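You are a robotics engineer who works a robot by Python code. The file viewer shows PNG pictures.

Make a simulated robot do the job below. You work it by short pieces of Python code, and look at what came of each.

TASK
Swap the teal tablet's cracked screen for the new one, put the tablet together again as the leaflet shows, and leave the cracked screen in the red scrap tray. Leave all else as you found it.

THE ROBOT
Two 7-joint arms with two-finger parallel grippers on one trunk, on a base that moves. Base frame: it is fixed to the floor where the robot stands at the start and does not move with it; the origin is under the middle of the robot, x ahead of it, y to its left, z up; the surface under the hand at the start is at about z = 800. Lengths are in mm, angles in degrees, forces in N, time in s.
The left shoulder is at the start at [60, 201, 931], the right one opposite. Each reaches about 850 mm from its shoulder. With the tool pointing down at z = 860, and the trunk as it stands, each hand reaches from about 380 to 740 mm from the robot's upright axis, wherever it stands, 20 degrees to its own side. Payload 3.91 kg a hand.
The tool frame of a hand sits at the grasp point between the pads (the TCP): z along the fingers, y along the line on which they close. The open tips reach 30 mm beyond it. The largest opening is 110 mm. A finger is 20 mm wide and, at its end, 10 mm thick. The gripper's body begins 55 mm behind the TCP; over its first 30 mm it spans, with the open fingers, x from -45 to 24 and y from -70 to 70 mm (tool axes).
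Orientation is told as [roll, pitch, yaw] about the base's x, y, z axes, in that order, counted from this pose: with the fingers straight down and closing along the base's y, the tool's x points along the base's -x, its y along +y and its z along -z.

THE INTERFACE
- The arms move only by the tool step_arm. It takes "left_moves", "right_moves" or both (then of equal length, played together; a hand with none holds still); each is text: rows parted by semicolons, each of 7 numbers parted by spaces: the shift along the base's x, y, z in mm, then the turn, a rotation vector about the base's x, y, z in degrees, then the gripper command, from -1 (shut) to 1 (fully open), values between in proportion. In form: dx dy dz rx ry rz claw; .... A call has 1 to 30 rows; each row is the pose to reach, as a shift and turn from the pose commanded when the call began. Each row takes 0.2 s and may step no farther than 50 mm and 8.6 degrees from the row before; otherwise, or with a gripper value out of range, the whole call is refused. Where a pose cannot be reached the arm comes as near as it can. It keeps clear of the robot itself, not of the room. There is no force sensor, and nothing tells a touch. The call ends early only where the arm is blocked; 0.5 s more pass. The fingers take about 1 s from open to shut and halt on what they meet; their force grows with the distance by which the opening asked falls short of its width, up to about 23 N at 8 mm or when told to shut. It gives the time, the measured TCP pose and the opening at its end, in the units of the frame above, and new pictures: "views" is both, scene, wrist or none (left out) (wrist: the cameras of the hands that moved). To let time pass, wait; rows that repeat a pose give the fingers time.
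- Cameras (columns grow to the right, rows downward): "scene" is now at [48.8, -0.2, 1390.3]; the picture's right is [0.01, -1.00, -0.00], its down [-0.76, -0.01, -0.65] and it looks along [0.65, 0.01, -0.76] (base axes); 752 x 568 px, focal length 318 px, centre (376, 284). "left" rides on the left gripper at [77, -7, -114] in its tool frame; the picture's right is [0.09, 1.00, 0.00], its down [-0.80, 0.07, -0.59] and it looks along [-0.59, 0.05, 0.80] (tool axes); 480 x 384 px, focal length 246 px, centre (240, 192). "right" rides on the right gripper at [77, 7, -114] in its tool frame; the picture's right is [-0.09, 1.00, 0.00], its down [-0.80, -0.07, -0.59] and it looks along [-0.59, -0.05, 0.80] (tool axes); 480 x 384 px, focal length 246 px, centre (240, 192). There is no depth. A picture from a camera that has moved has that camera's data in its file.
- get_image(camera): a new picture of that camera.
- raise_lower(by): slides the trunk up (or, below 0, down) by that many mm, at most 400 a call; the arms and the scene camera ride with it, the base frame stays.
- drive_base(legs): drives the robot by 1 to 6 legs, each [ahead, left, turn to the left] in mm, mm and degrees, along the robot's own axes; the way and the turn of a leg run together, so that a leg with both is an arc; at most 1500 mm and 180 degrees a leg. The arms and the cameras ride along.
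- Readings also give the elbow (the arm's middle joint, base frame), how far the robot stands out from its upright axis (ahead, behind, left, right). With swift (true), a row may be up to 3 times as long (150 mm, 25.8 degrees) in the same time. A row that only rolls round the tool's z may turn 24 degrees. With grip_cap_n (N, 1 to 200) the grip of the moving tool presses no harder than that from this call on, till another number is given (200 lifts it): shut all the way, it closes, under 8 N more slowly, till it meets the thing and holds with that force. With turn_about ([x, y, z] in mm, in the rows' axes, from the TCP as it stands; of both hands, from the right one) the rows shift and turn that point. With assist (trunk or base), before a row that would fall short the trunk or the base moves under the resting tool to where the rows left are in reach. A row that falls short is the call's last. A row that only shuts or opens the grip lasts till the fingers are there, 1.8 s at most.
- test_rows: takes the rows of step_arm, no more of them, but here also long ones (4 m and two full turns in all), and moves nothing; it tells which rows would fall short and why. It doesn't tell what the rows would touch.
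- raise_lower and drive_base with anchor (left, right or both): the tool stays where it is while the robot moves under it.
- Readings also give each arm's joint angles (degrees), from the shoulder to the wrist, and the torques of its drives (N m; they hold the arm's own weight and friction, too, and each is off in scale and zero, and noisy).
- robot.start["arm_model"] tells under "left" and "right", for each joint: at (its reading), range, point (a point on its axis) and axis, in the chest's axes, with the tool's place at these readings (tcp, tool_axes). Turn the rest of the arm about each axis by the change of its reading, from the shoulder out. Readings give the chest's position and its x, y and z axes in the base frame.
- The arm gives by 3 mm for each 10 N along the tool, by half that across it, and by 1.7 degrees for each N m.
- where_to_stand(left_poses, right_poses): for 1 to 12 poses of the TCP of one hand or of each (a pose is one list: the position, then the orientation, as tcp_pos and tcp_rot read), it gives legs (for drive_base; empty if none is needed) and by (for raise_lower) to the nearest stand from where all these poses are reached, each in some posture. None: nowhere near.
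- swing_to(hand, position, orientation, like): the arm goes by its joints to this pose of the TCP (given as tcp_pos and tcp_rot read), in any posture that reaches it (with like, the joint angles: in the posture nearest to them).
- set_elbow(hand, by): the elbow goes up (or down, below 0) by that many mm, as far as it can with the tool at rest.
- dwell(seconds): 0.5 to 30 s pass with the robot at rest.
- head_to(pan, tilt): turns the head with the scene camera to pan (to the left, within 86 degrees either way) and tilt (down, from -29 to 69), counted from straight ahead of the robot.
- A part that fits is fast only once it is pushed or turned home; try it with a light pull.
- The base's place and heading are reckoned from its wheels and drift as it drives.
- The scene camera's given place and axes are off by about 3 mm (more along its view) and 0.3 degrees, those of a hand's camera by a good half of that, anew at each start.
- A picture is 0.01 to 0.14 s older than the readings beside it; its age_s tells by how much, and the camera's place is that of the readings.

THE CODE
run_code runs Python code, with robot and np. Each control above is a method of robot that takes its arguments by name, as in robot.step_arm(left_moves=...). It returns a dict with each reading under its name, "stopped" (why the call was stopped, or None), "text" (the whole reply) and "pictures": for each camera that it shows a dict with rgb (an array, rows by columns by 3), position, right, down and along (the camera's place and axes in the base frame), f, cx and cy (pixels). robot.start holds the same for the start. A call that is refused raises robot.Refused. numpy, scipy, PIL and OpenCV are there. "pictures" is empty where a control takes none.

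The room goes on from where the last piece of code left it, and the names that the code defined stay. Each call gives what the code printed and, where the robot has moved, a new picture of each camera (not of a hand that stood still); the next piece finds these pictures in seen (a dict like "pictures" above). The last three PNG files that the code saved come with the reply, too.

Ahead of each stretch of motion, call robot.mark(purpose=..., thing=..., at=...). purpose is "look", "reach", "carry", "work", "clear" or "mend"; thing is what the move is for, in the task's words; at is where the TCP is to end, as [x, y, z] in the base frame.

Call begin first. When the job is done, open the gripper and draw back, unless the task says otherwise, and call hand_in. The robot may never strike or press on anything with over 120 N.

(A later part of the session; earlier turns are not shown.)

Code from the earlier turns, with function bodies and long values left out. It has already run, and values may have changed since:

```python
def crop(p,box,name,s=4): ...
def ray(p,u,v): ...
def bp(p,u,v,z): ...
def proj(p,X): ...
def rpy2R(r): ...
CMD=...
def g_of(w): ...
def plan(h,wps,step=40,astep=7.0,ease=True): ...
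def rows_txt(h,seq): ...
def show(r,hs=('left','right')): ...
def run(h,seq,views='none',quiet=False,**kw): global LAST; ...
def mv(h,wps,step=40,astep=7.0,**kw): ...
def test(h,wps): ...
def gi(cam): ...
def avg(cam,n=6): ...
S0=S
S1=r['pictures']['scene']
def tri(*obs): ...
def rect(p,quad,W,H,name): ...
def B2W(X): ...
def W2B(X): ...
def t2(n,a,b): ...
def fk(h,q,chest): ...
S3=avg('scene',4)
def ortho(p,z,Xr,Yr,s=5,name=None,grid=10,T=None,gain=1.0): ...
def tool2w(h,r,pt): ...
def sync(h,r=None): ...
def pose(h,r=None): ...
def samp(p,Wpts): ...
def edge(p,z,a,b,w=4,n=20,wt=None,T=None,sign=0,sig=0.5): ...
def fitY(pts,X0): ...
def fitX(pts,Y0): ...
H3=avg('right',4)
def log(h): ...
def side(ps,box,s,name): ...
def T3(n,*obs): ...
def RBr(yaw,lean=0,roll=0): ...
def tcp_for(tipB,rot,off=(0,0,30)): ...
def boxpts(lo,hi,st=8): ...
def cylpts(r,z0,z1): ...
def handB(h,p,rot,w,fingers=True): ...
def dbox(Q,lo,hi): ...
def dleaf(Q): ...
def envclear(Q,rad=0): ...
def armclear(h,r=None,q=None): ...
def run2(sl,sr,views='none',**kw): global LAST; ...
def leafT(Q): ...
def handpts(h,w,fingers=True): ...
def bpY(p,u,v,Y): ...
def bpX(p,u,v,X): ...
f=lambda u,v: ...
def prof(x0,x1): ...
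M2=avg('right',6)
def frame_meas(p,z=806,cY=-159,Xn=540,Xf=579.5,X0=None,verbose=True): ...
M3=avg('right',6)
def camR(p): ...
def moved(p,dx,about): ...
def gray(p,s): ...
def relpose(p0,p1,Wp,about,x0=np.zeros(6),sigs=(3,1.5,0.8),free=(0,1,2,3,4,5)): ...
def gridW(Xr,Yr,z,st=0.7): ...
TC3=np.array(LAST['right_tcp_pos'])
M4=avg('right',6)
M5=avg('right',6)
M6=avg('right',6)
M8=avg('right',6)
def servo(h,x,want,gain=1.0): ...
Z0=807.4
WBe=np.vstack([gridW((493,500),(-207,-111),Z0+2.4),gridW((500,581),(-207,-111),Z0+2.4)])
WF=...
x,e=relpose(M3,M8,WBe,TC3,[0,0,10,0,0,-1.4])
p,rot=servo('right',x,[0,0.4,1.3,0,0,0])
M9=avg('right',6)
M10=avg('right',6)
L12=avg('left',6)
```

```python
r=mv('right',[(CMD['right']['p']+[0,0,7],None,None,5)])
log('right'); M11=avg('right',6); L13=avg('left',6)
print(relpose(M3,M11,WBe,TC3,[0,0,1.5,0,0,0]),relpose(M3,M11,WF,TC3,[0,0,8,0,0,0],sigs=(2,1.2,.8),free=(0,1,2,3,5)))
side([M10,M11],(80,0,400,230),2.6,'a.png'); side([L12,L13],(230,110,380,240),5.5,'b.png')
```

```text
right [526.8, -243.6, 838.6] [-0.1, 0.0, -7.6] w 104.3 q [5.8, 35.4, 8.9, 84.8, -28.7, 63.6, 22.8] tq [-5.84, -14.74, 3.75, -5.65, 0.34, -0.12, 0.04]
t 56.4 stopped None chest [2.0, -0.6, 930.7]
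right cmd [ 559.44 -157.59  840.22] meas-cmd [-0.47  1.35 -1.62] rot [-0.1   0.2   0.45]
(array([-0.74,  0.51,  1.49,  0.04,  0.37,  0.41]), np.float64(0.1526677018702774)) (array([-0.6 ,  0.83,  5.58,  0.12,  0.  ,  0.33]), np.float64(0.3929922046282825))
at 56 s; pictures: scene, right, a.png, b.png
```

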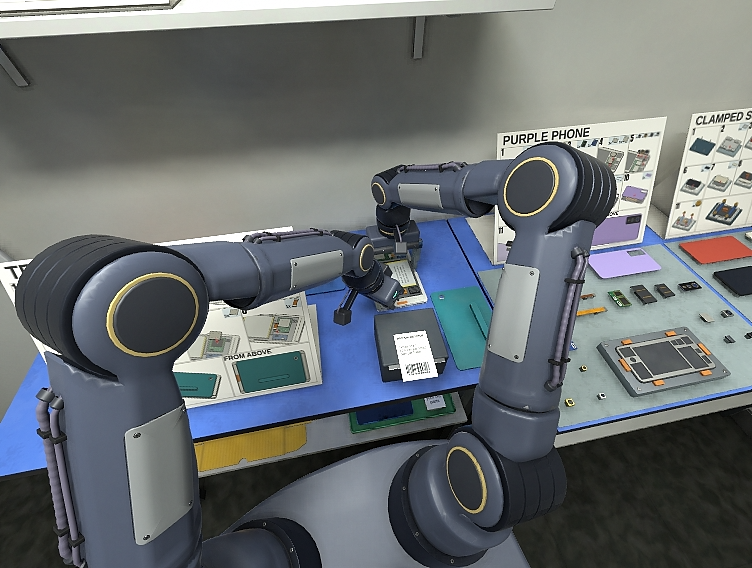

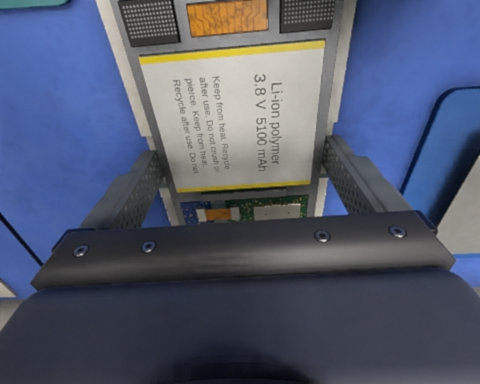

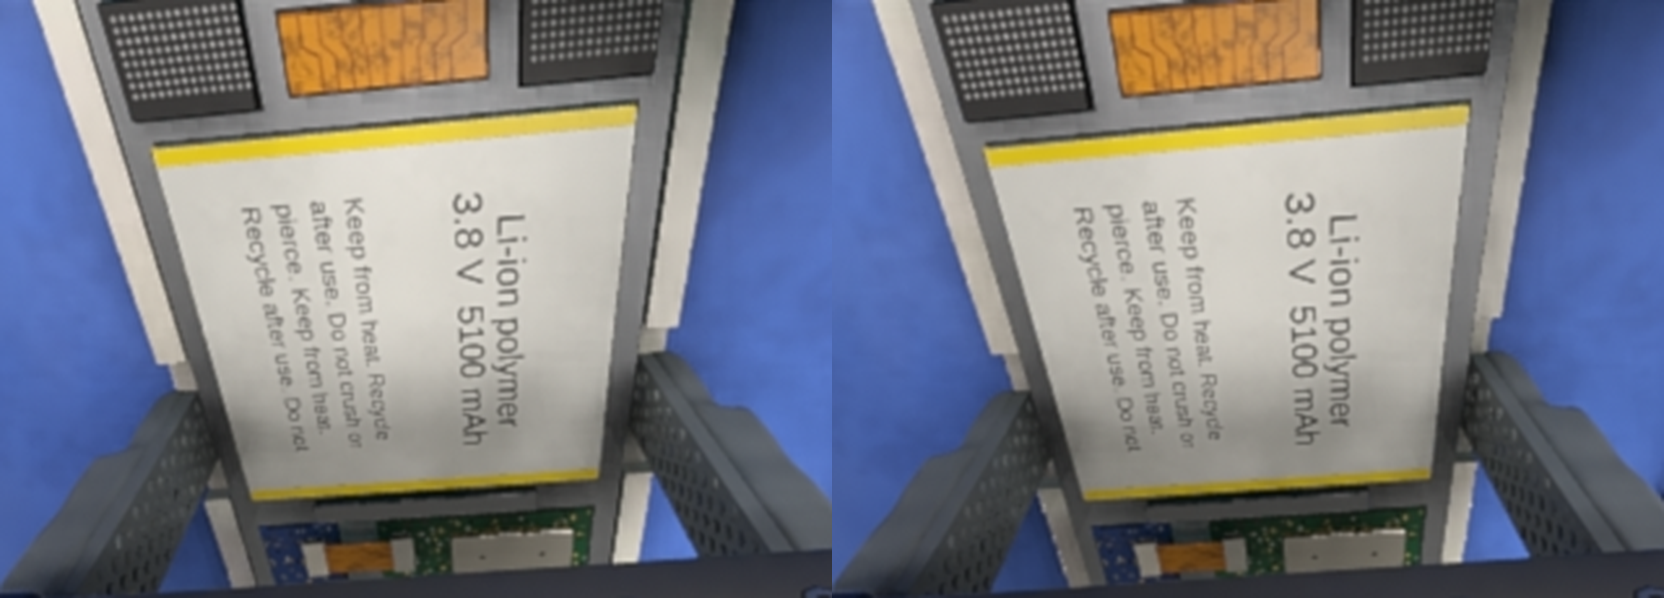

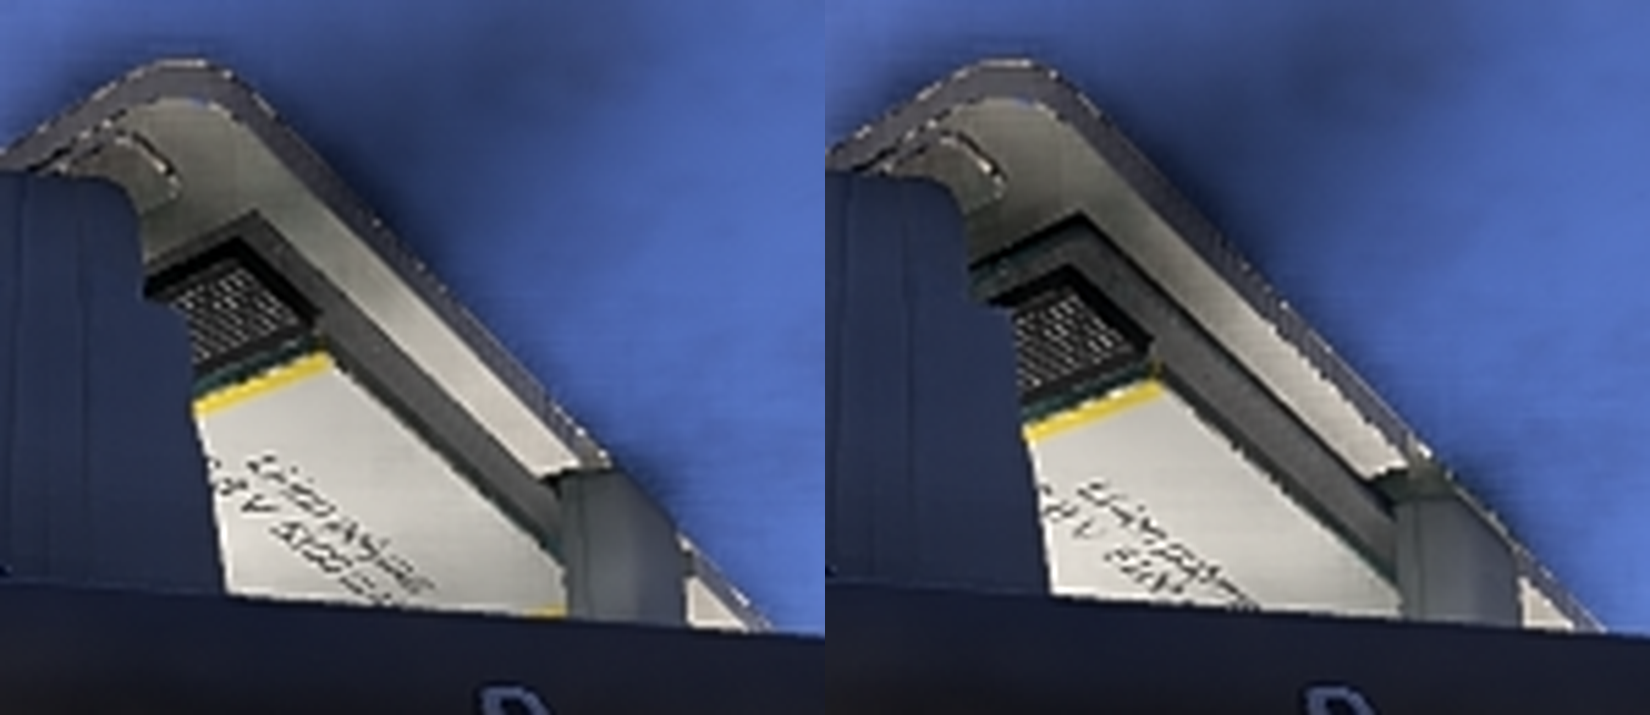

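```python
L13=avg('left',16)
crop(L13,(250,135,370,225),'a.png',13)
crop(M11,(135,120,185,200),'b.png',12)
crop(H3,(195,130,290,180),'c.png',16)
```

```text
at 56 s; pictures: a.png, b.png, c.png
```

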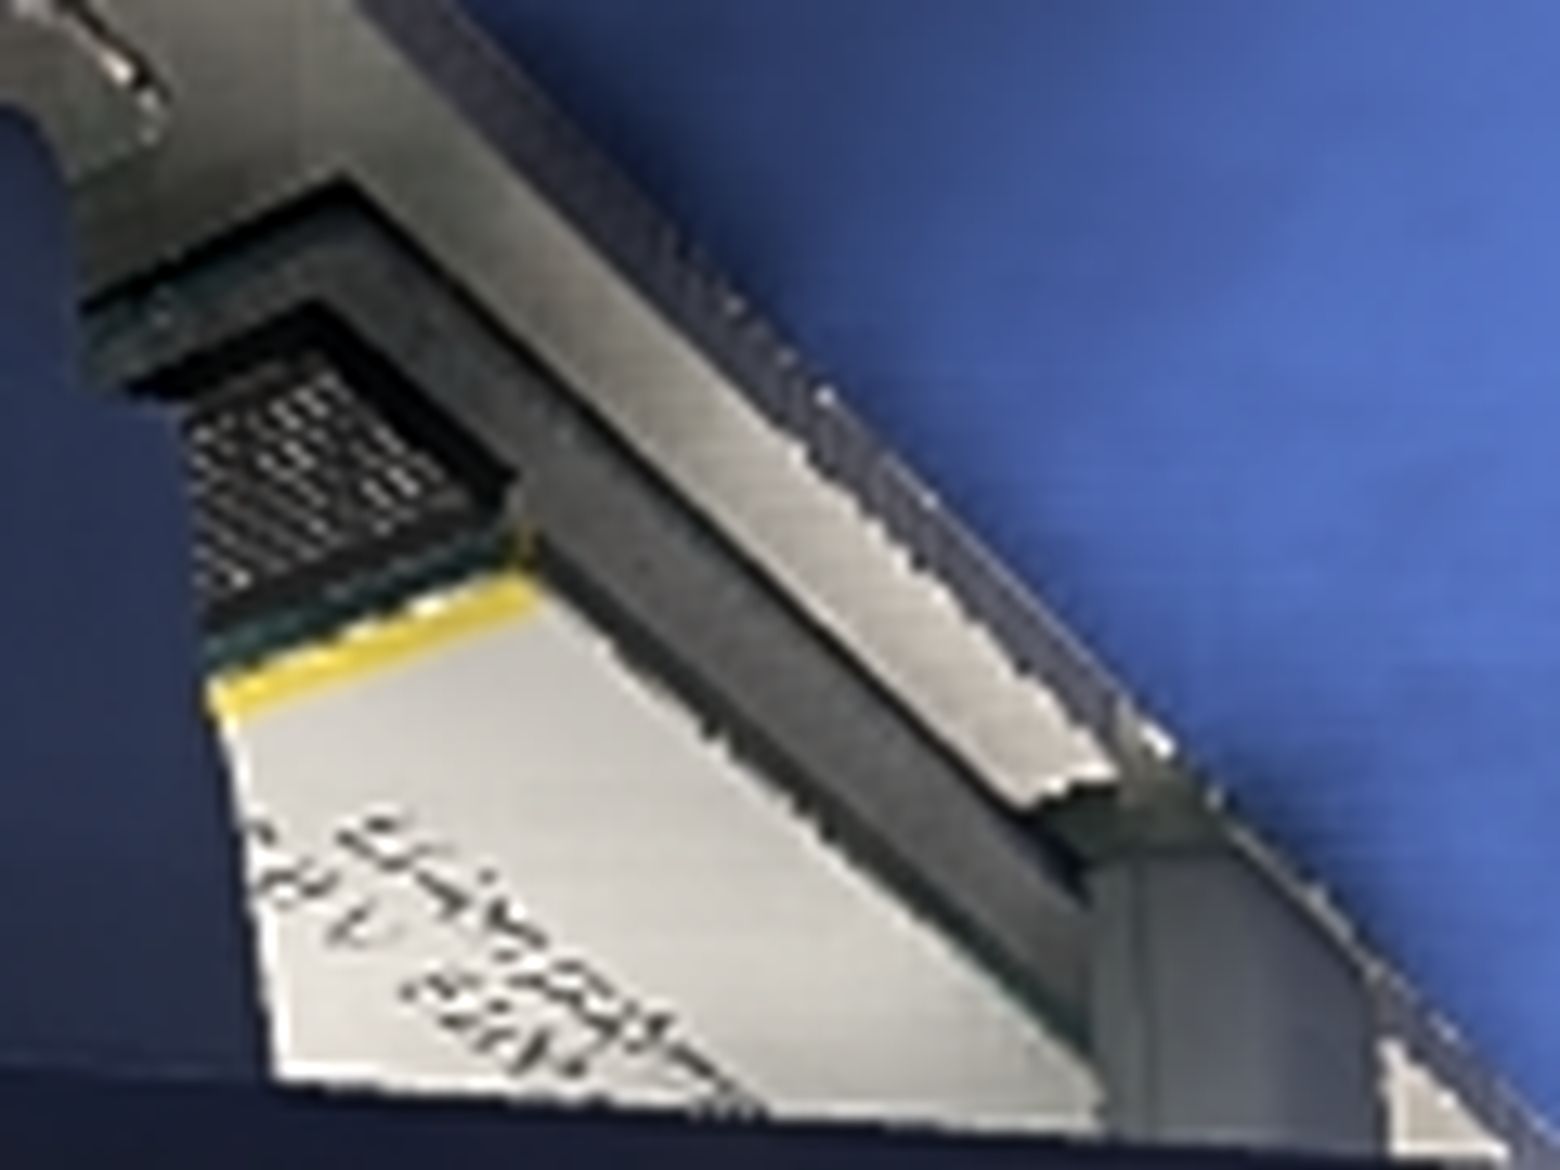

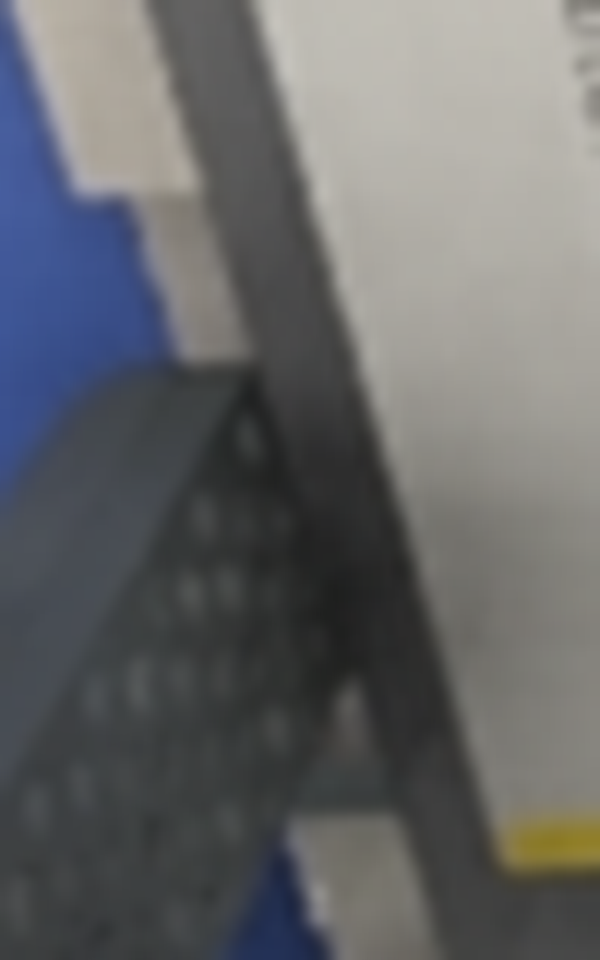

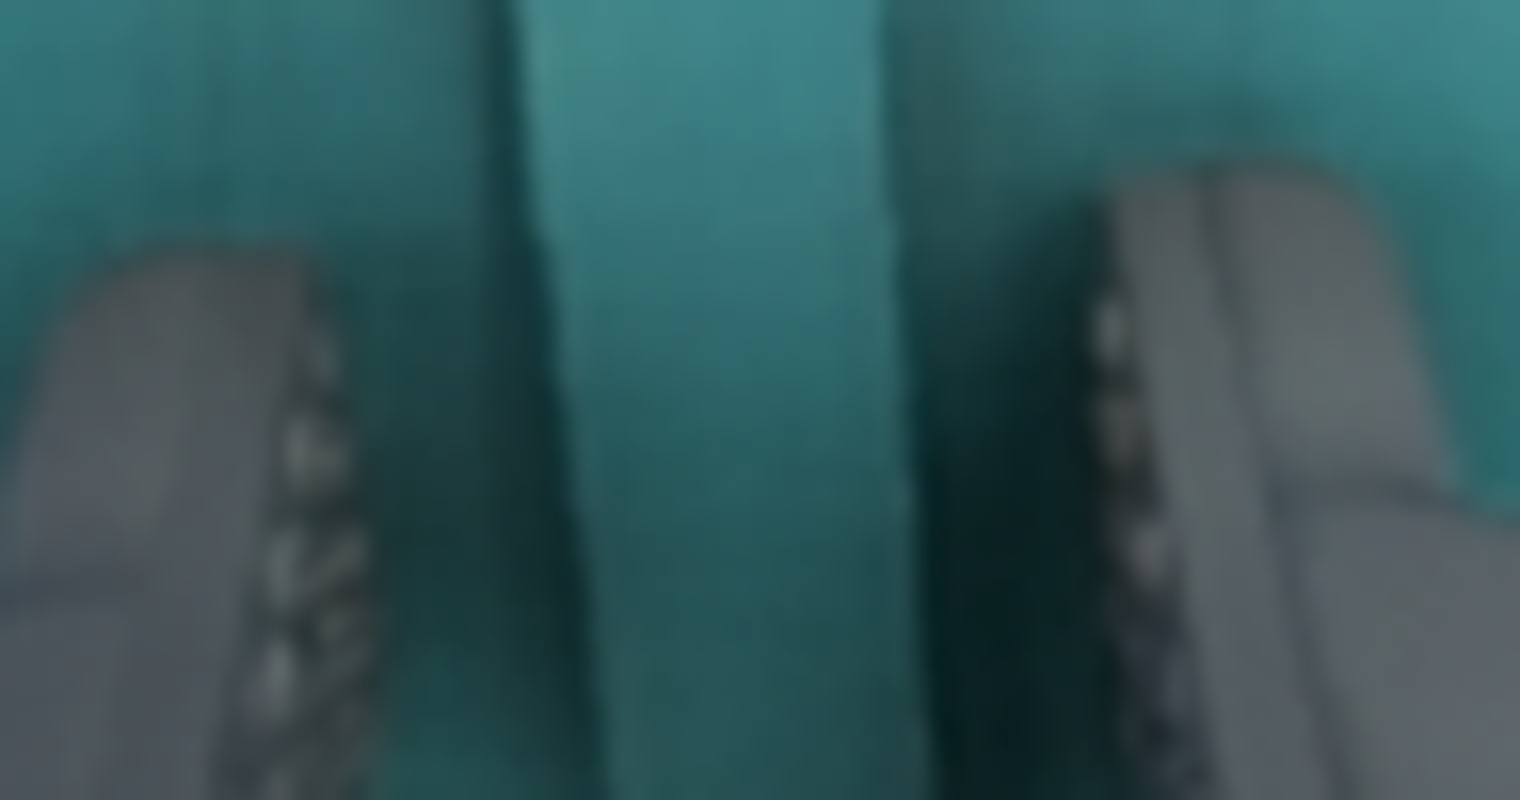

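```python
WC=gridW((478,487),(-175,-143),Z0+1.8,0.4); WS1=gridW((479,488),(-132,-112),Z0+2.2,0.4); WS2=gridW((476,488),(-206,-184),Z0+2.2,0.4)
for n,p,z in (('M5',M5,2.5),('M6',M6,3.2),('M8',M8,10.4),('M9',M9,0.9),('M10',M10,1.5),('M11',M11,1.5)):
    x,_=relpose(M3,p,WBe,TC3,[0,0,z,0,0,0])
    print(n,[ (relpose(M3,p,W_,TC3,x,sigs=(1,0.6),free=(0,1))[0]-x)[:2] for W_ in (WC,WS1,WS2)])
side([M3,M9,M11],(175,0,280,45),5.3,'a.png')
```

```text
M5 [array([ 0.01, -0.01]), array([-0.02, -0.04]), array([0.02, 0.02])]
M6 [array([-0.04,  0.2 ]), array([0.01, 0.03]), array([ 0.01, -0.71])]
M8 [array([-0.24, -0.52]), array([-0.14, -0.29]), array([-0.13, -0.34])]
M9 [array([-0.27, -0.5 ]), array([-0.16, -0.22]), array([-0.18, -0.4 ])]
M10 [array([-0.22, -0.05]), array([-0.04, -0.05]), array([-0.02, -0.23])]
M11 [array([-0.23, -0.  ]), array([-0.04, -0.03]), array([-0.03, -0.24])]
at 56 s; pictures: a.png
```

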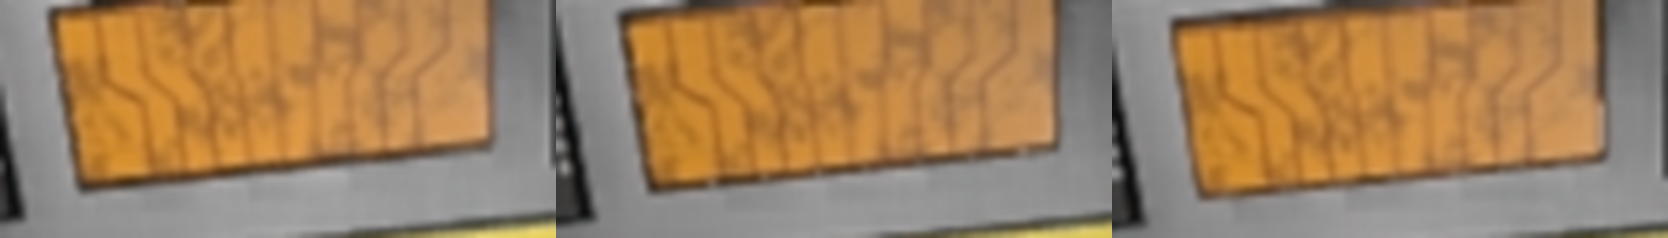

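```python
WFo=np.vstack([gridW((487,543),(-224,-216),Z0,0.5),gridW((487,543),(-102,-94),Z0,0.5),gridW((577,596),(-222,-216),Z0,0.5),gridW((577,590),(-102,-96),Z0,0.5)])
for n,p,z in (('M9',M9,1),('M10',M10,1.5),('M11',M11,7)):
    print(n,relpose(M3,p,WFo,TC3,[0,0,z,0,0.3,0],sigs=(2,1.2,.8),free=(0,1,2,5)))
```

```text
M9 (array([-0.49, -1.11,  0.85,  0.  ,  0.3 , -0.02]), np.float64(0.10189677447782176))
M10 (array([-1.13,  0.32,  1.59,  0.  ,  0.3 ,  0.42]), np.float64(0.13678973758001603))
M11 (array([-0.6 ,  1.1 ,  6.06,  0.  ,  0.3 ,  0.44]), np.float64(0.16462388535924072))
at 56 s; pictures: none, as the robot has not moved
```

```python
robot.mark(purpose='mend',thing="the mid-plate alone, without the screen",at=list(B2W([559.4,-157.9,833.9])))
r=mv('right',[(B2W([559.44,-158.0,832.8]),None,None,3),(None,None,1)],quiet=True)
r=mv('right',[(B2W([559.6,-157.9,834.2]),None,None,1)]); log('right')
M12=avg('right',6)
print(relpose(M3,M12,WBe,TC3,[0,0,2,0,0,0]),relpose(M3,M12,WFo,TC3,[0,0,2,0,0.3,0],sigs=(2,1.2,.8),free=(0,1,2,5)))
```

```text
right [525.8, -243.0, 833.5] [-0.2, -0.4, -7.6] w 110.2 q [6.0, 35.5, 8.7, 85.5, -28.9, 62.4, 23.0] tq [-5.09, -13.09, 2.85, -5.03, 0.02, 0.06, 0.0]
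t 58.4 stopped None chest [1.9, -0.5, 930.7]
right cmd [ 559.6 -157.9  834.2] meas-cmd [-1.71  2.09 -0.7 ] rot [-0.2  -0.2   0.45]
(array([-1.35, -0.23,  1.56, -0.03, -0.21,  0.34]), np.float64(0.13742656366591854)) (array([-0.78,  0.21,  1.26,  0.  ,  0.3 ,  0.25]), np.float64(0.10993189387457666))
at 58 s; pictures: scene, right
```

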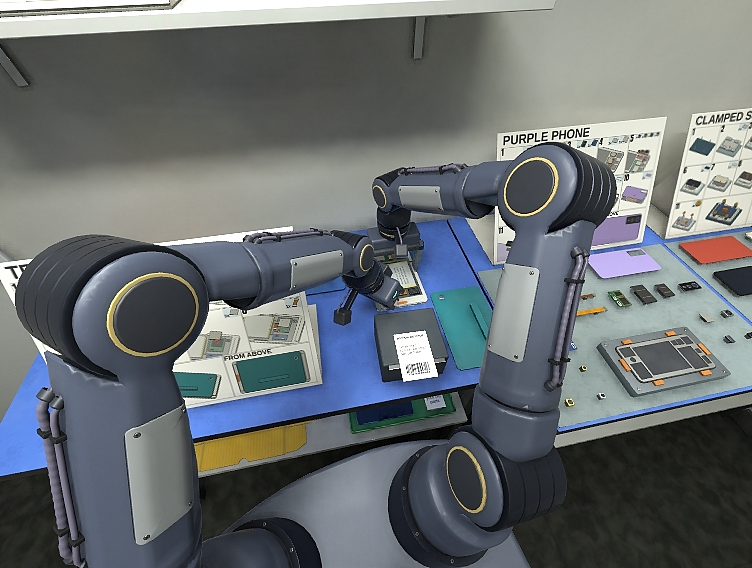

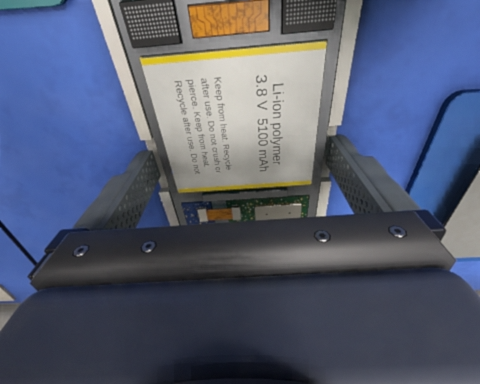

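```python
r=mv('right',[(None,None,g_of(100))]); log('right')
M13=avg('right',6)
print(relpose(M3,M13,WBe,TC3,[0,0,2,0,0,0]),relpose(M3,M13,WFo,TC3,[0,0,2,0,0.,0],sigs=(2,1.2,.8),free=(0,1,2,5)))
```

```text
right [525.7, -243.2, 833.7] [-0.1, -0.2, -7.6] w 104.7 q [6.0, 35.5, 8.7, 85.4, -28.8, 62.6, 22.9] tq [-4.45, -14.03, 2.52, -4.9, -0.08, 0.05, -0.07]
t 59.4 stopped None chest [2.0, -0.5, 930.7]
right cmd [ 559.6 -157.9  834.2] meas-cmd [-1.78  1.88 -0.5 ] rot [-0.1  -0.    0.45]
(array([-1.12,  0.33,  2.25,  0.06, -0.04,  0.34]), np.float64(0.1565818187607052)) (array([-0.97,  0.58,  2.34,  0.  ,  0.  ,  0.21]), np.float64(0.15705947256598815))
at 59 s; pictures: scene, right
```

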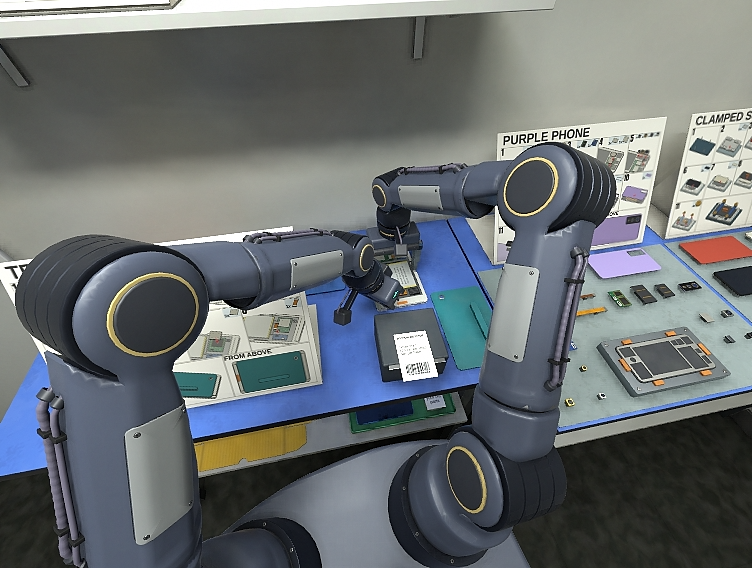

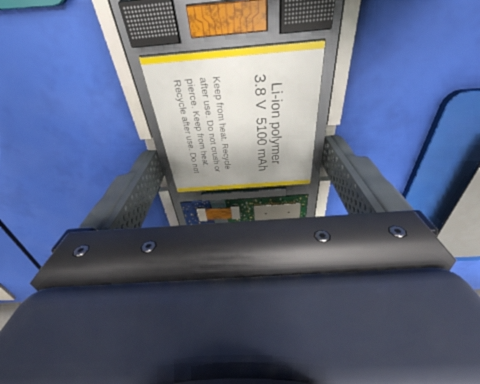

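```python
robot.mark(purpose='work',thing="the tablet's mid-plate, lifted out with its parts",at=list(CMD['right']['p']+[0,0,7]))
MID_PICK=dict(p=CMD['right']['p'].copy(),r=CMD['right']['r'],meas=pose('right'))
r=mv('right',[(CMD['right']['p']+B2W([0,-0.5,7]),None,None,5)])
log('right'); M14=avg('right',6); L14=avg('left',6)
print(relpose(M3,M14,WBe,TC3,[0,0,2,0,0,0]),relpose(M3,M14,WFo,TC3,[0,0,8,0,0.,0],sigs=(2,1.2,.8),free=(0,1,2,5)))
side([M13,M14],(80,0,400,230),2.6,'a.png'); side([L13,L14],(230,110,380,240),5.5,'b.png')
```

```text
right [527.1, -244.0, 840.4] [-0.1, -0.2, -7.7] w 104.7 q [5.9, 35.1, 8.8, 84.9, -28.5, 63.5, 22.6] tq [-5.43, -13.61, 2.85, -5.52, -0.02, -0.05, 0.03]
t 60.8 stopped None chest [2.0, -0.6, 930.7]
right cmd [ 559.6 -158.4  841.2] meas-cmd [-0.27  1.81 -0.8 ] rot [-0.1  -0.    0.35]
(array([-1.12,  0.31,  2.2 ,  0.16, -0.05,  0.38]), np.float64(0.16311540501240726)) (array([-0.3 , -0.08,  8.58,  0.  ,  0.  ,  0.26]), np.float64(0.26318207945968586))
at 61 s; pictures: scene, right, a.png, b.png
```

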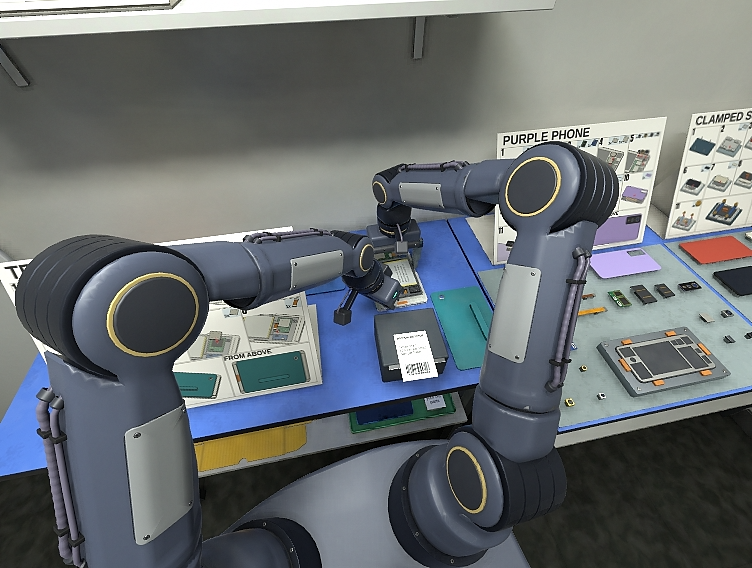

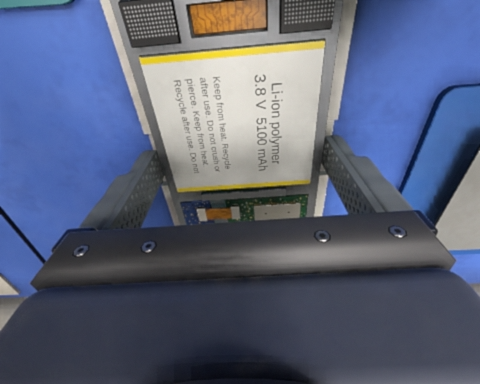

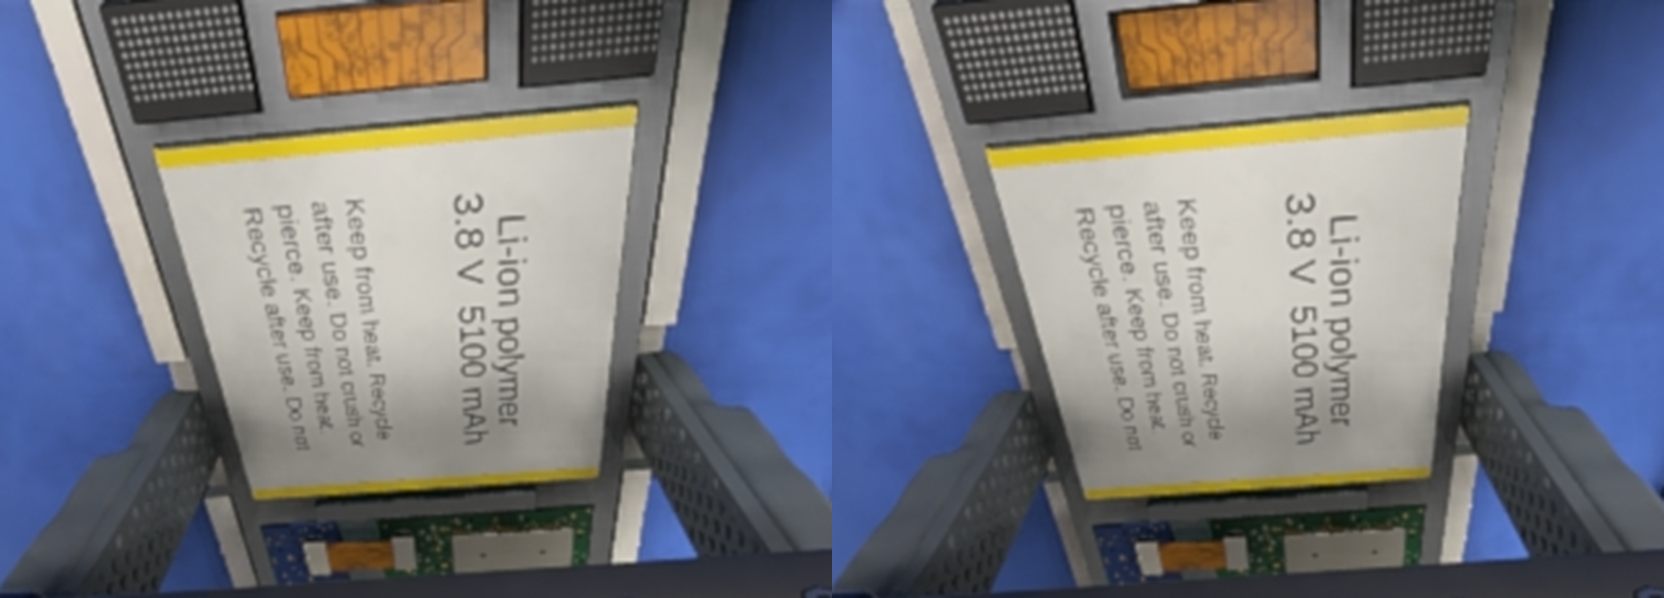

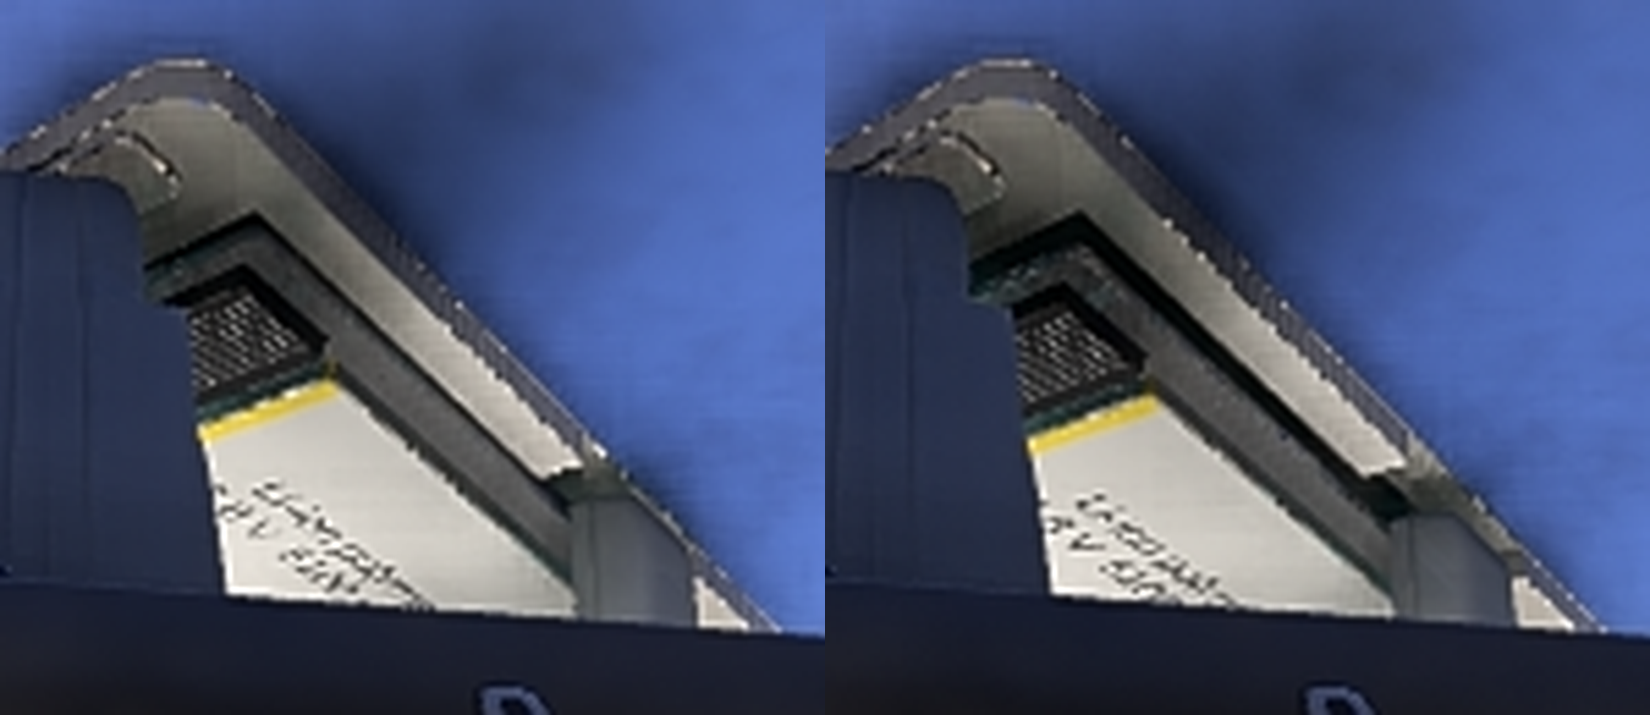

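```python
robot.mark(purpose='carry',thing="the mid-plate with its parts, laid aside on the bench",at=list(B2W([578,-292,831])))
r=mv('right',[(B2W([562,-158.4,851]),None,None,2),(B2W([566,-170,856]),None,None,1),(B2W([577,-275,854]),None,None),(B2W([578,-291,846]),None,None,1),(B2W([578,-292,838]),None,None,2)],step=22)
log('right'); M15=avg('right',6); L15=avg('left',6)
print(relpose(M3,M15,WBe,TC3,[0,0,2,0,0,0]))
crop(L15,(140,100,400,240),'a.png',6)
```

```text
right [522.8, -378.4, 835.3] [-0.1, -0.2, -7.6] w 104.7 q [20.8, 34.0, 8.7, 78.0, -27.0, 65.5, 4.5] tq [-5.16, -15.6, 2.6, -5.53, -0.13, -0.11, -0.01]
t 63.5 stopped None chest [2.0, -0.8, 930.2]
right cmd [ 578. -292.  838.] meas-cmd [-1.43  2.05 -2.7 ] rot [-0.1  -0.    0.45]
(array([-1.15,  0.27,  2.12,  0.24, -0.22,  0.39]), np.float64(0.2915609155446331))
at 63 s; pictures: scene, right, a.png
```

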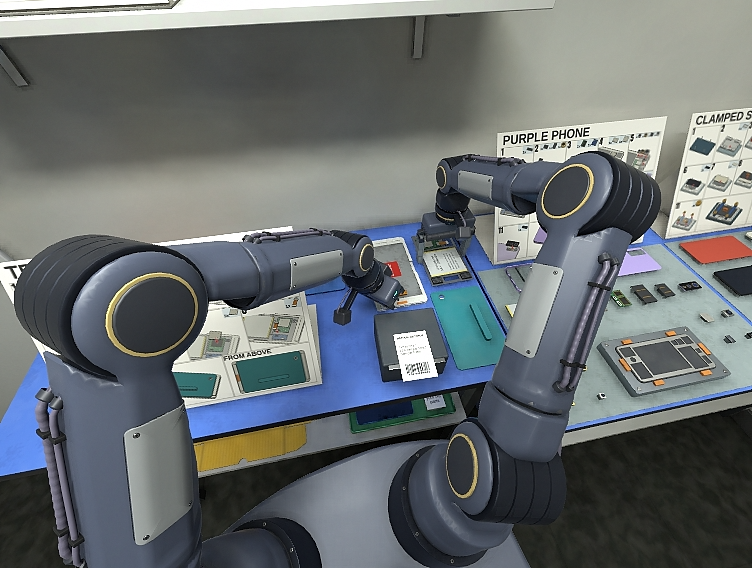

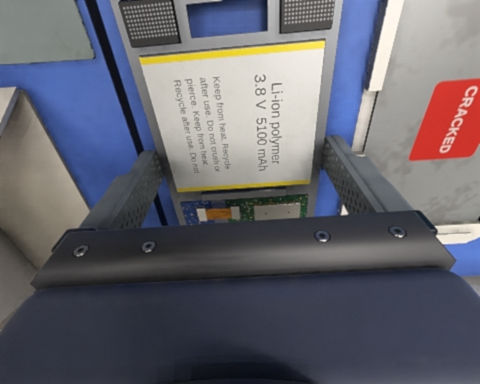

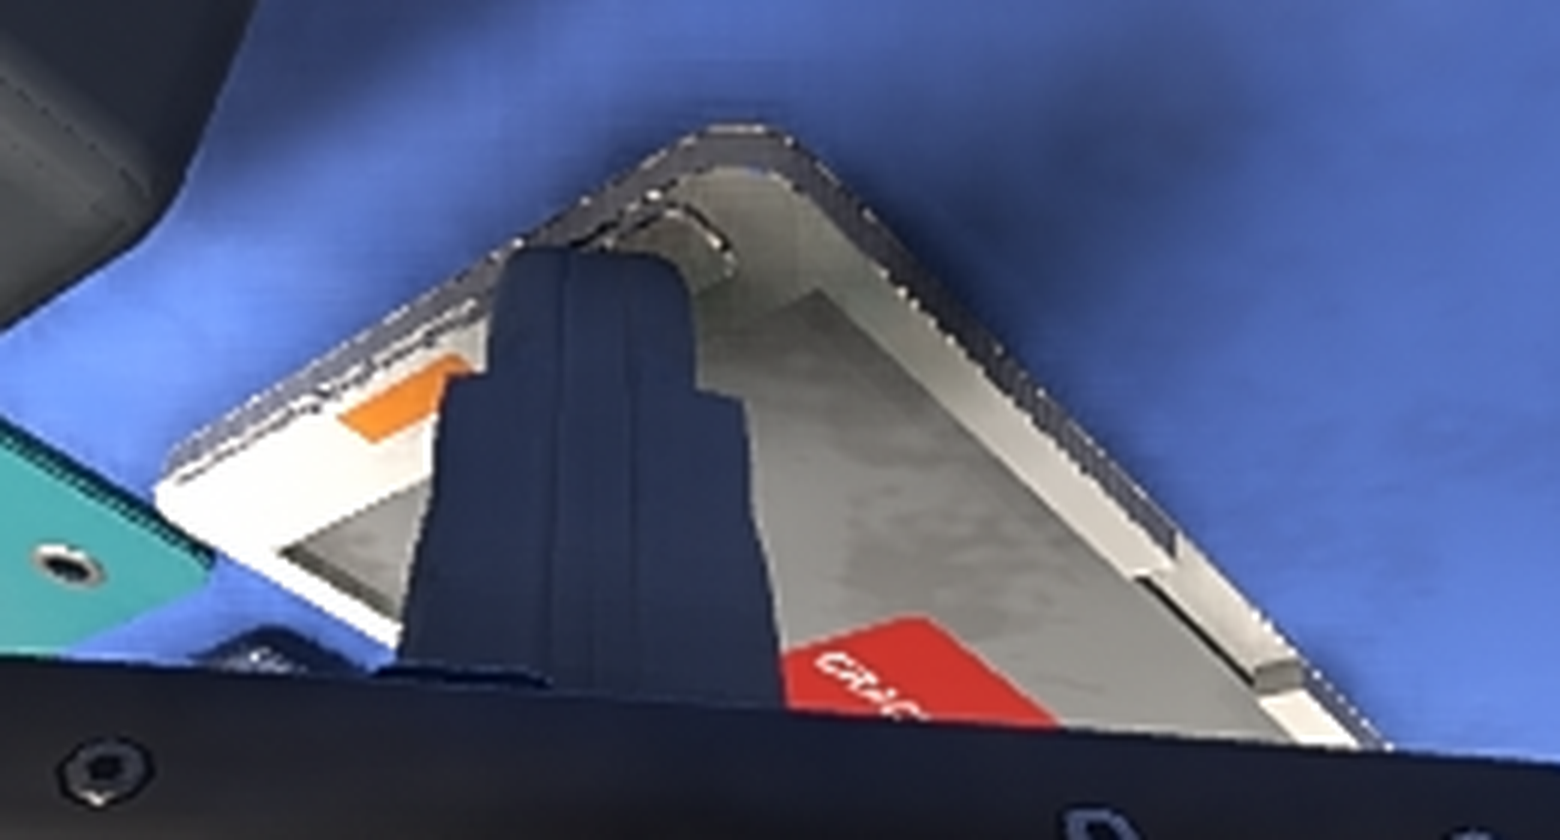

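```python
print(fitY(edge(M15,800,(500,-351),(540,-351),w=4),520), fitY(edge(M15,800,(500,-358),(540,-358),w=3),520))
r=mv('right',[(B2W([578,-290,831.7]),None,None,3)]); log('right')
M16=avg('right',6); MID_SET=dict(p=CMD['right']['p'].copy(),r=CMD['right']['r'],meas=pose('right'))
print(relpose(M3,M16,WBe,TC3,[0,0,2,0,0,0]))
r=mv('right',[(None,None,1)],quiet=True)
M17=avg('right',6)
print(relpose(M3,M17,WBe,TC3,[0,0,2,0,0,0]))
for poses in ([list(B2W([559,-159,832]))+[0,0,-8],list(B2W([600,82,845]))+[0,0,-99],list(B2W([610,330,850]))+[0,0,-99]],):
    print(robot.where_to_stand(left_poses=[[float(v) for v in q] for q in poses])['text'])
```

```text
(np.float64(-349.05), np.float64(1.07), np.float64(0.05)) (np.float64(-356.43), np.float64(-0.31), np.float64(0.04))
right [523.9, -376.7, 829.6] [-0.1, -0.1, -7.7] w 104.7 q [20.8, 34.5, 8.5, 78.2, -27.2, 64.7, 4.8] tq [-4.73, -14.93, 2.78, -5.76, 0.0, 0.05, -0.04]
t 64.3 stopped None chest [2.0, -0.8, 930.2]
right cmd [ 578.  -290.   831.7] meas-cmd [-0.61  1.91 -2.1 ] rot [-0.1   0.1   0.35]
(array([-1.14,  0.29,  2.13,  0.18, -0.21,  0.38]), np.float64(0.2725734357502946))
(array([-1.03,  0.35,  3.16,  0.13, -0.14,  0.36]), np.float64(0.24589659891813154))
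legs: [[75.0, -75.0, 0.0], [0.0, 0.0, -30.0]]
by: -100.0
at 65 s; pictures: scene, right
```

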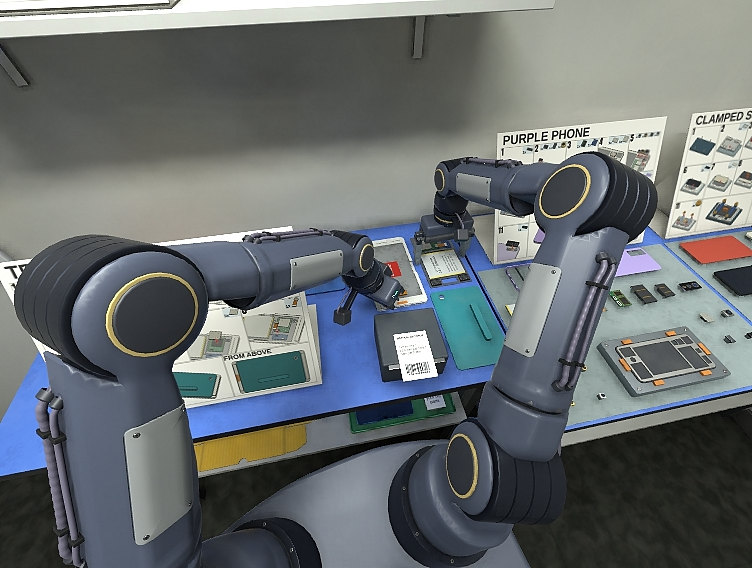

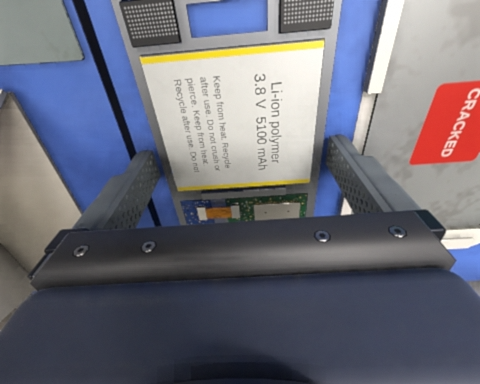

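```python
T3('purple TL',(S3,497,133.5),(S0,650,172.5),(S1,249.5,206))
print('purple BL',W2B(bp(S3,494,265,800)),'foot',W2B(bp(S3,466,218,800)))
def env2(Q,rad=0):
    d=envclear(Q,rad)
    o=np.array([535,0,800.]);e=np.array([159,0,257.]);L=np.linalg.norm(e);e/=L;n=np.array([-e[2],0,e[0]])
    d['purple']=round(dbox(np.c_[(Q-o)@e,Q[:,1],(Q-o)@n],[0,-830,-3],[L,-385,3]).min()-rad); return d
wr=[(B2W([577,-290,850]),None,None,2),(B2W([500,-300,950]),RBr(0,0,38),None)]
print(test('right',wr))
for p,rot,g in plan('right',wr): print(W2B(p).round(),env2(handB('right',p,rot,110)))
```

```text
purple TL [ 710.21 -427.45 1053.15] [[0.2, 0.2], [-0.4, 0.7], [-0.4, -0.7]]
purple BL [ 537.22 -418.53  800.  ] foot [ 729.49 -417.85  800.  ]
every row is in reach
[ 578. -290.  841.] {'leaf': 282, 'printer': 127, 'shelf': 194, 'wall': 109, 'purple': 23}
[ 577. -290.  850.] {'leaf': 280, 'printer': 131, 'shelf': 185, 'wall': 110, 'purple': 23}
[ 564. -292.  867.] {'leaf': 287, 'printer': 141, 'shelf': 164, 'wall': 122, 'purple': 17}
[ 551. -293.  883.] {'leaf': 290, 'printer': 149, 'shelf': 147, 'wall': 135, 'purple': 14}
[ 538. -295.  900.] {'leaf': 285, 'printer': 137, 'shelf': 133, 'wall': 148, 'purple': 24}
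[ 526. -297.  917.] {'leaf': 280, 'printer': 130, 'shelf': 122, 'wall': 160, 'purple': 38}
[ 513. -298.  933.] {'leaf': 275, 'printer': 128, 'shelf': 115, 'wall': 173, 'purple': 53}
[ 500. -300.  950.] {'leaf': 272, 'printer': 132, 'shelf': 112, 'wall': 186, 'purple': 68}
at 65 s; pictures: scene
```

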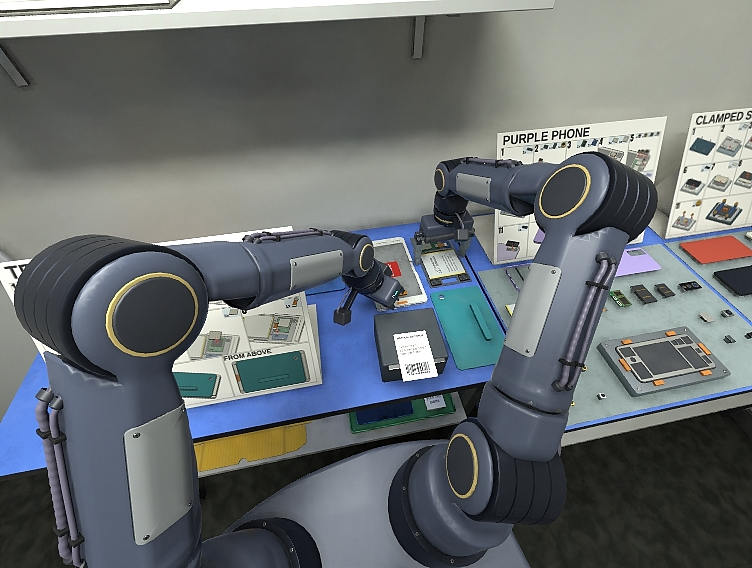

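```python
robot.mark(purpose='clear',thing="the mid-plate and the frame; look behind the leaflet for the red scrap tray",at=list(B2W([575,-290,950])))
wr=[(B2W([578,-290,852]),None,None,2),(B2W([575,-290,950]),RBr(0,0,36),None)]
wl=[(CMD['left']['p']+[0,0,20],None,None,2),(B2W([420,-125,935]),RBr(-35,15,0),g_of(60),5)]
print(test('right',wr))
for p,rot,g in plan('left',wl): print(W2B(p).round(),envclear(handB('left',p,rot,(g+1)*55)))
r=run2(plan('left',wl),plan('right',wr))
K1=avg('right',6)
crop(K1,(240,0,480,230),'a.png',6)
```

```text
every row is in reach
[ 448. -114.  847.] {'leaf': 34, 'printer': 15, 'shelf': 212, 'wall': 216}
[ 448. -114.  857.] {'leaf': 37, 'printer': 24, 'shelf': 203, 'wall': 216}
[ 443. -117.  873.] {'leaf': 51, 'printer': 25, 'shelf': 191, 'wall': 223}
[ 437. -119.  888.] {'leaf': 52, 'printer': 19, 'shelf': 179, 'wall': 230}
[ 431. -121.  904.] {'leaf': 59, 'printer': 18, 'shelf': 170, 'wall': 238}
[ 426. -123.  919.] {'leaf': 69, 'printer': 14, 'shelf': 161, 'wall': 245}
[ 420. -125.  935.] {'leaf': 77, 'printer': 25, 'shelf': 155, 'wall': 252}
left [395.0, -190.7, 935.9] [0.1, -15.0, -44.2] w 60.1 q [-62.1, 45.3, -13.5, 78.5, -5.7, 57.9, 9.4] tq [-2.84, -13.15, 0.35, -6.27, -0.02, -0.34, -0.07]
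right [520.3, -376.2, 949.2] [36.3, -0.1, -9.0] w 110.1 q [36.9, 32.6, 20.4, 60.9, 5.8, 88.2, -11.8] tq [-4.41, -15.63, 3.53, -5.03, 0.74, 0.11, -0.01]
t 67.0 stopped None chest [1.3, -2.2, 930.3]
at 67 s; pictures: scene, right, left, a.png
```

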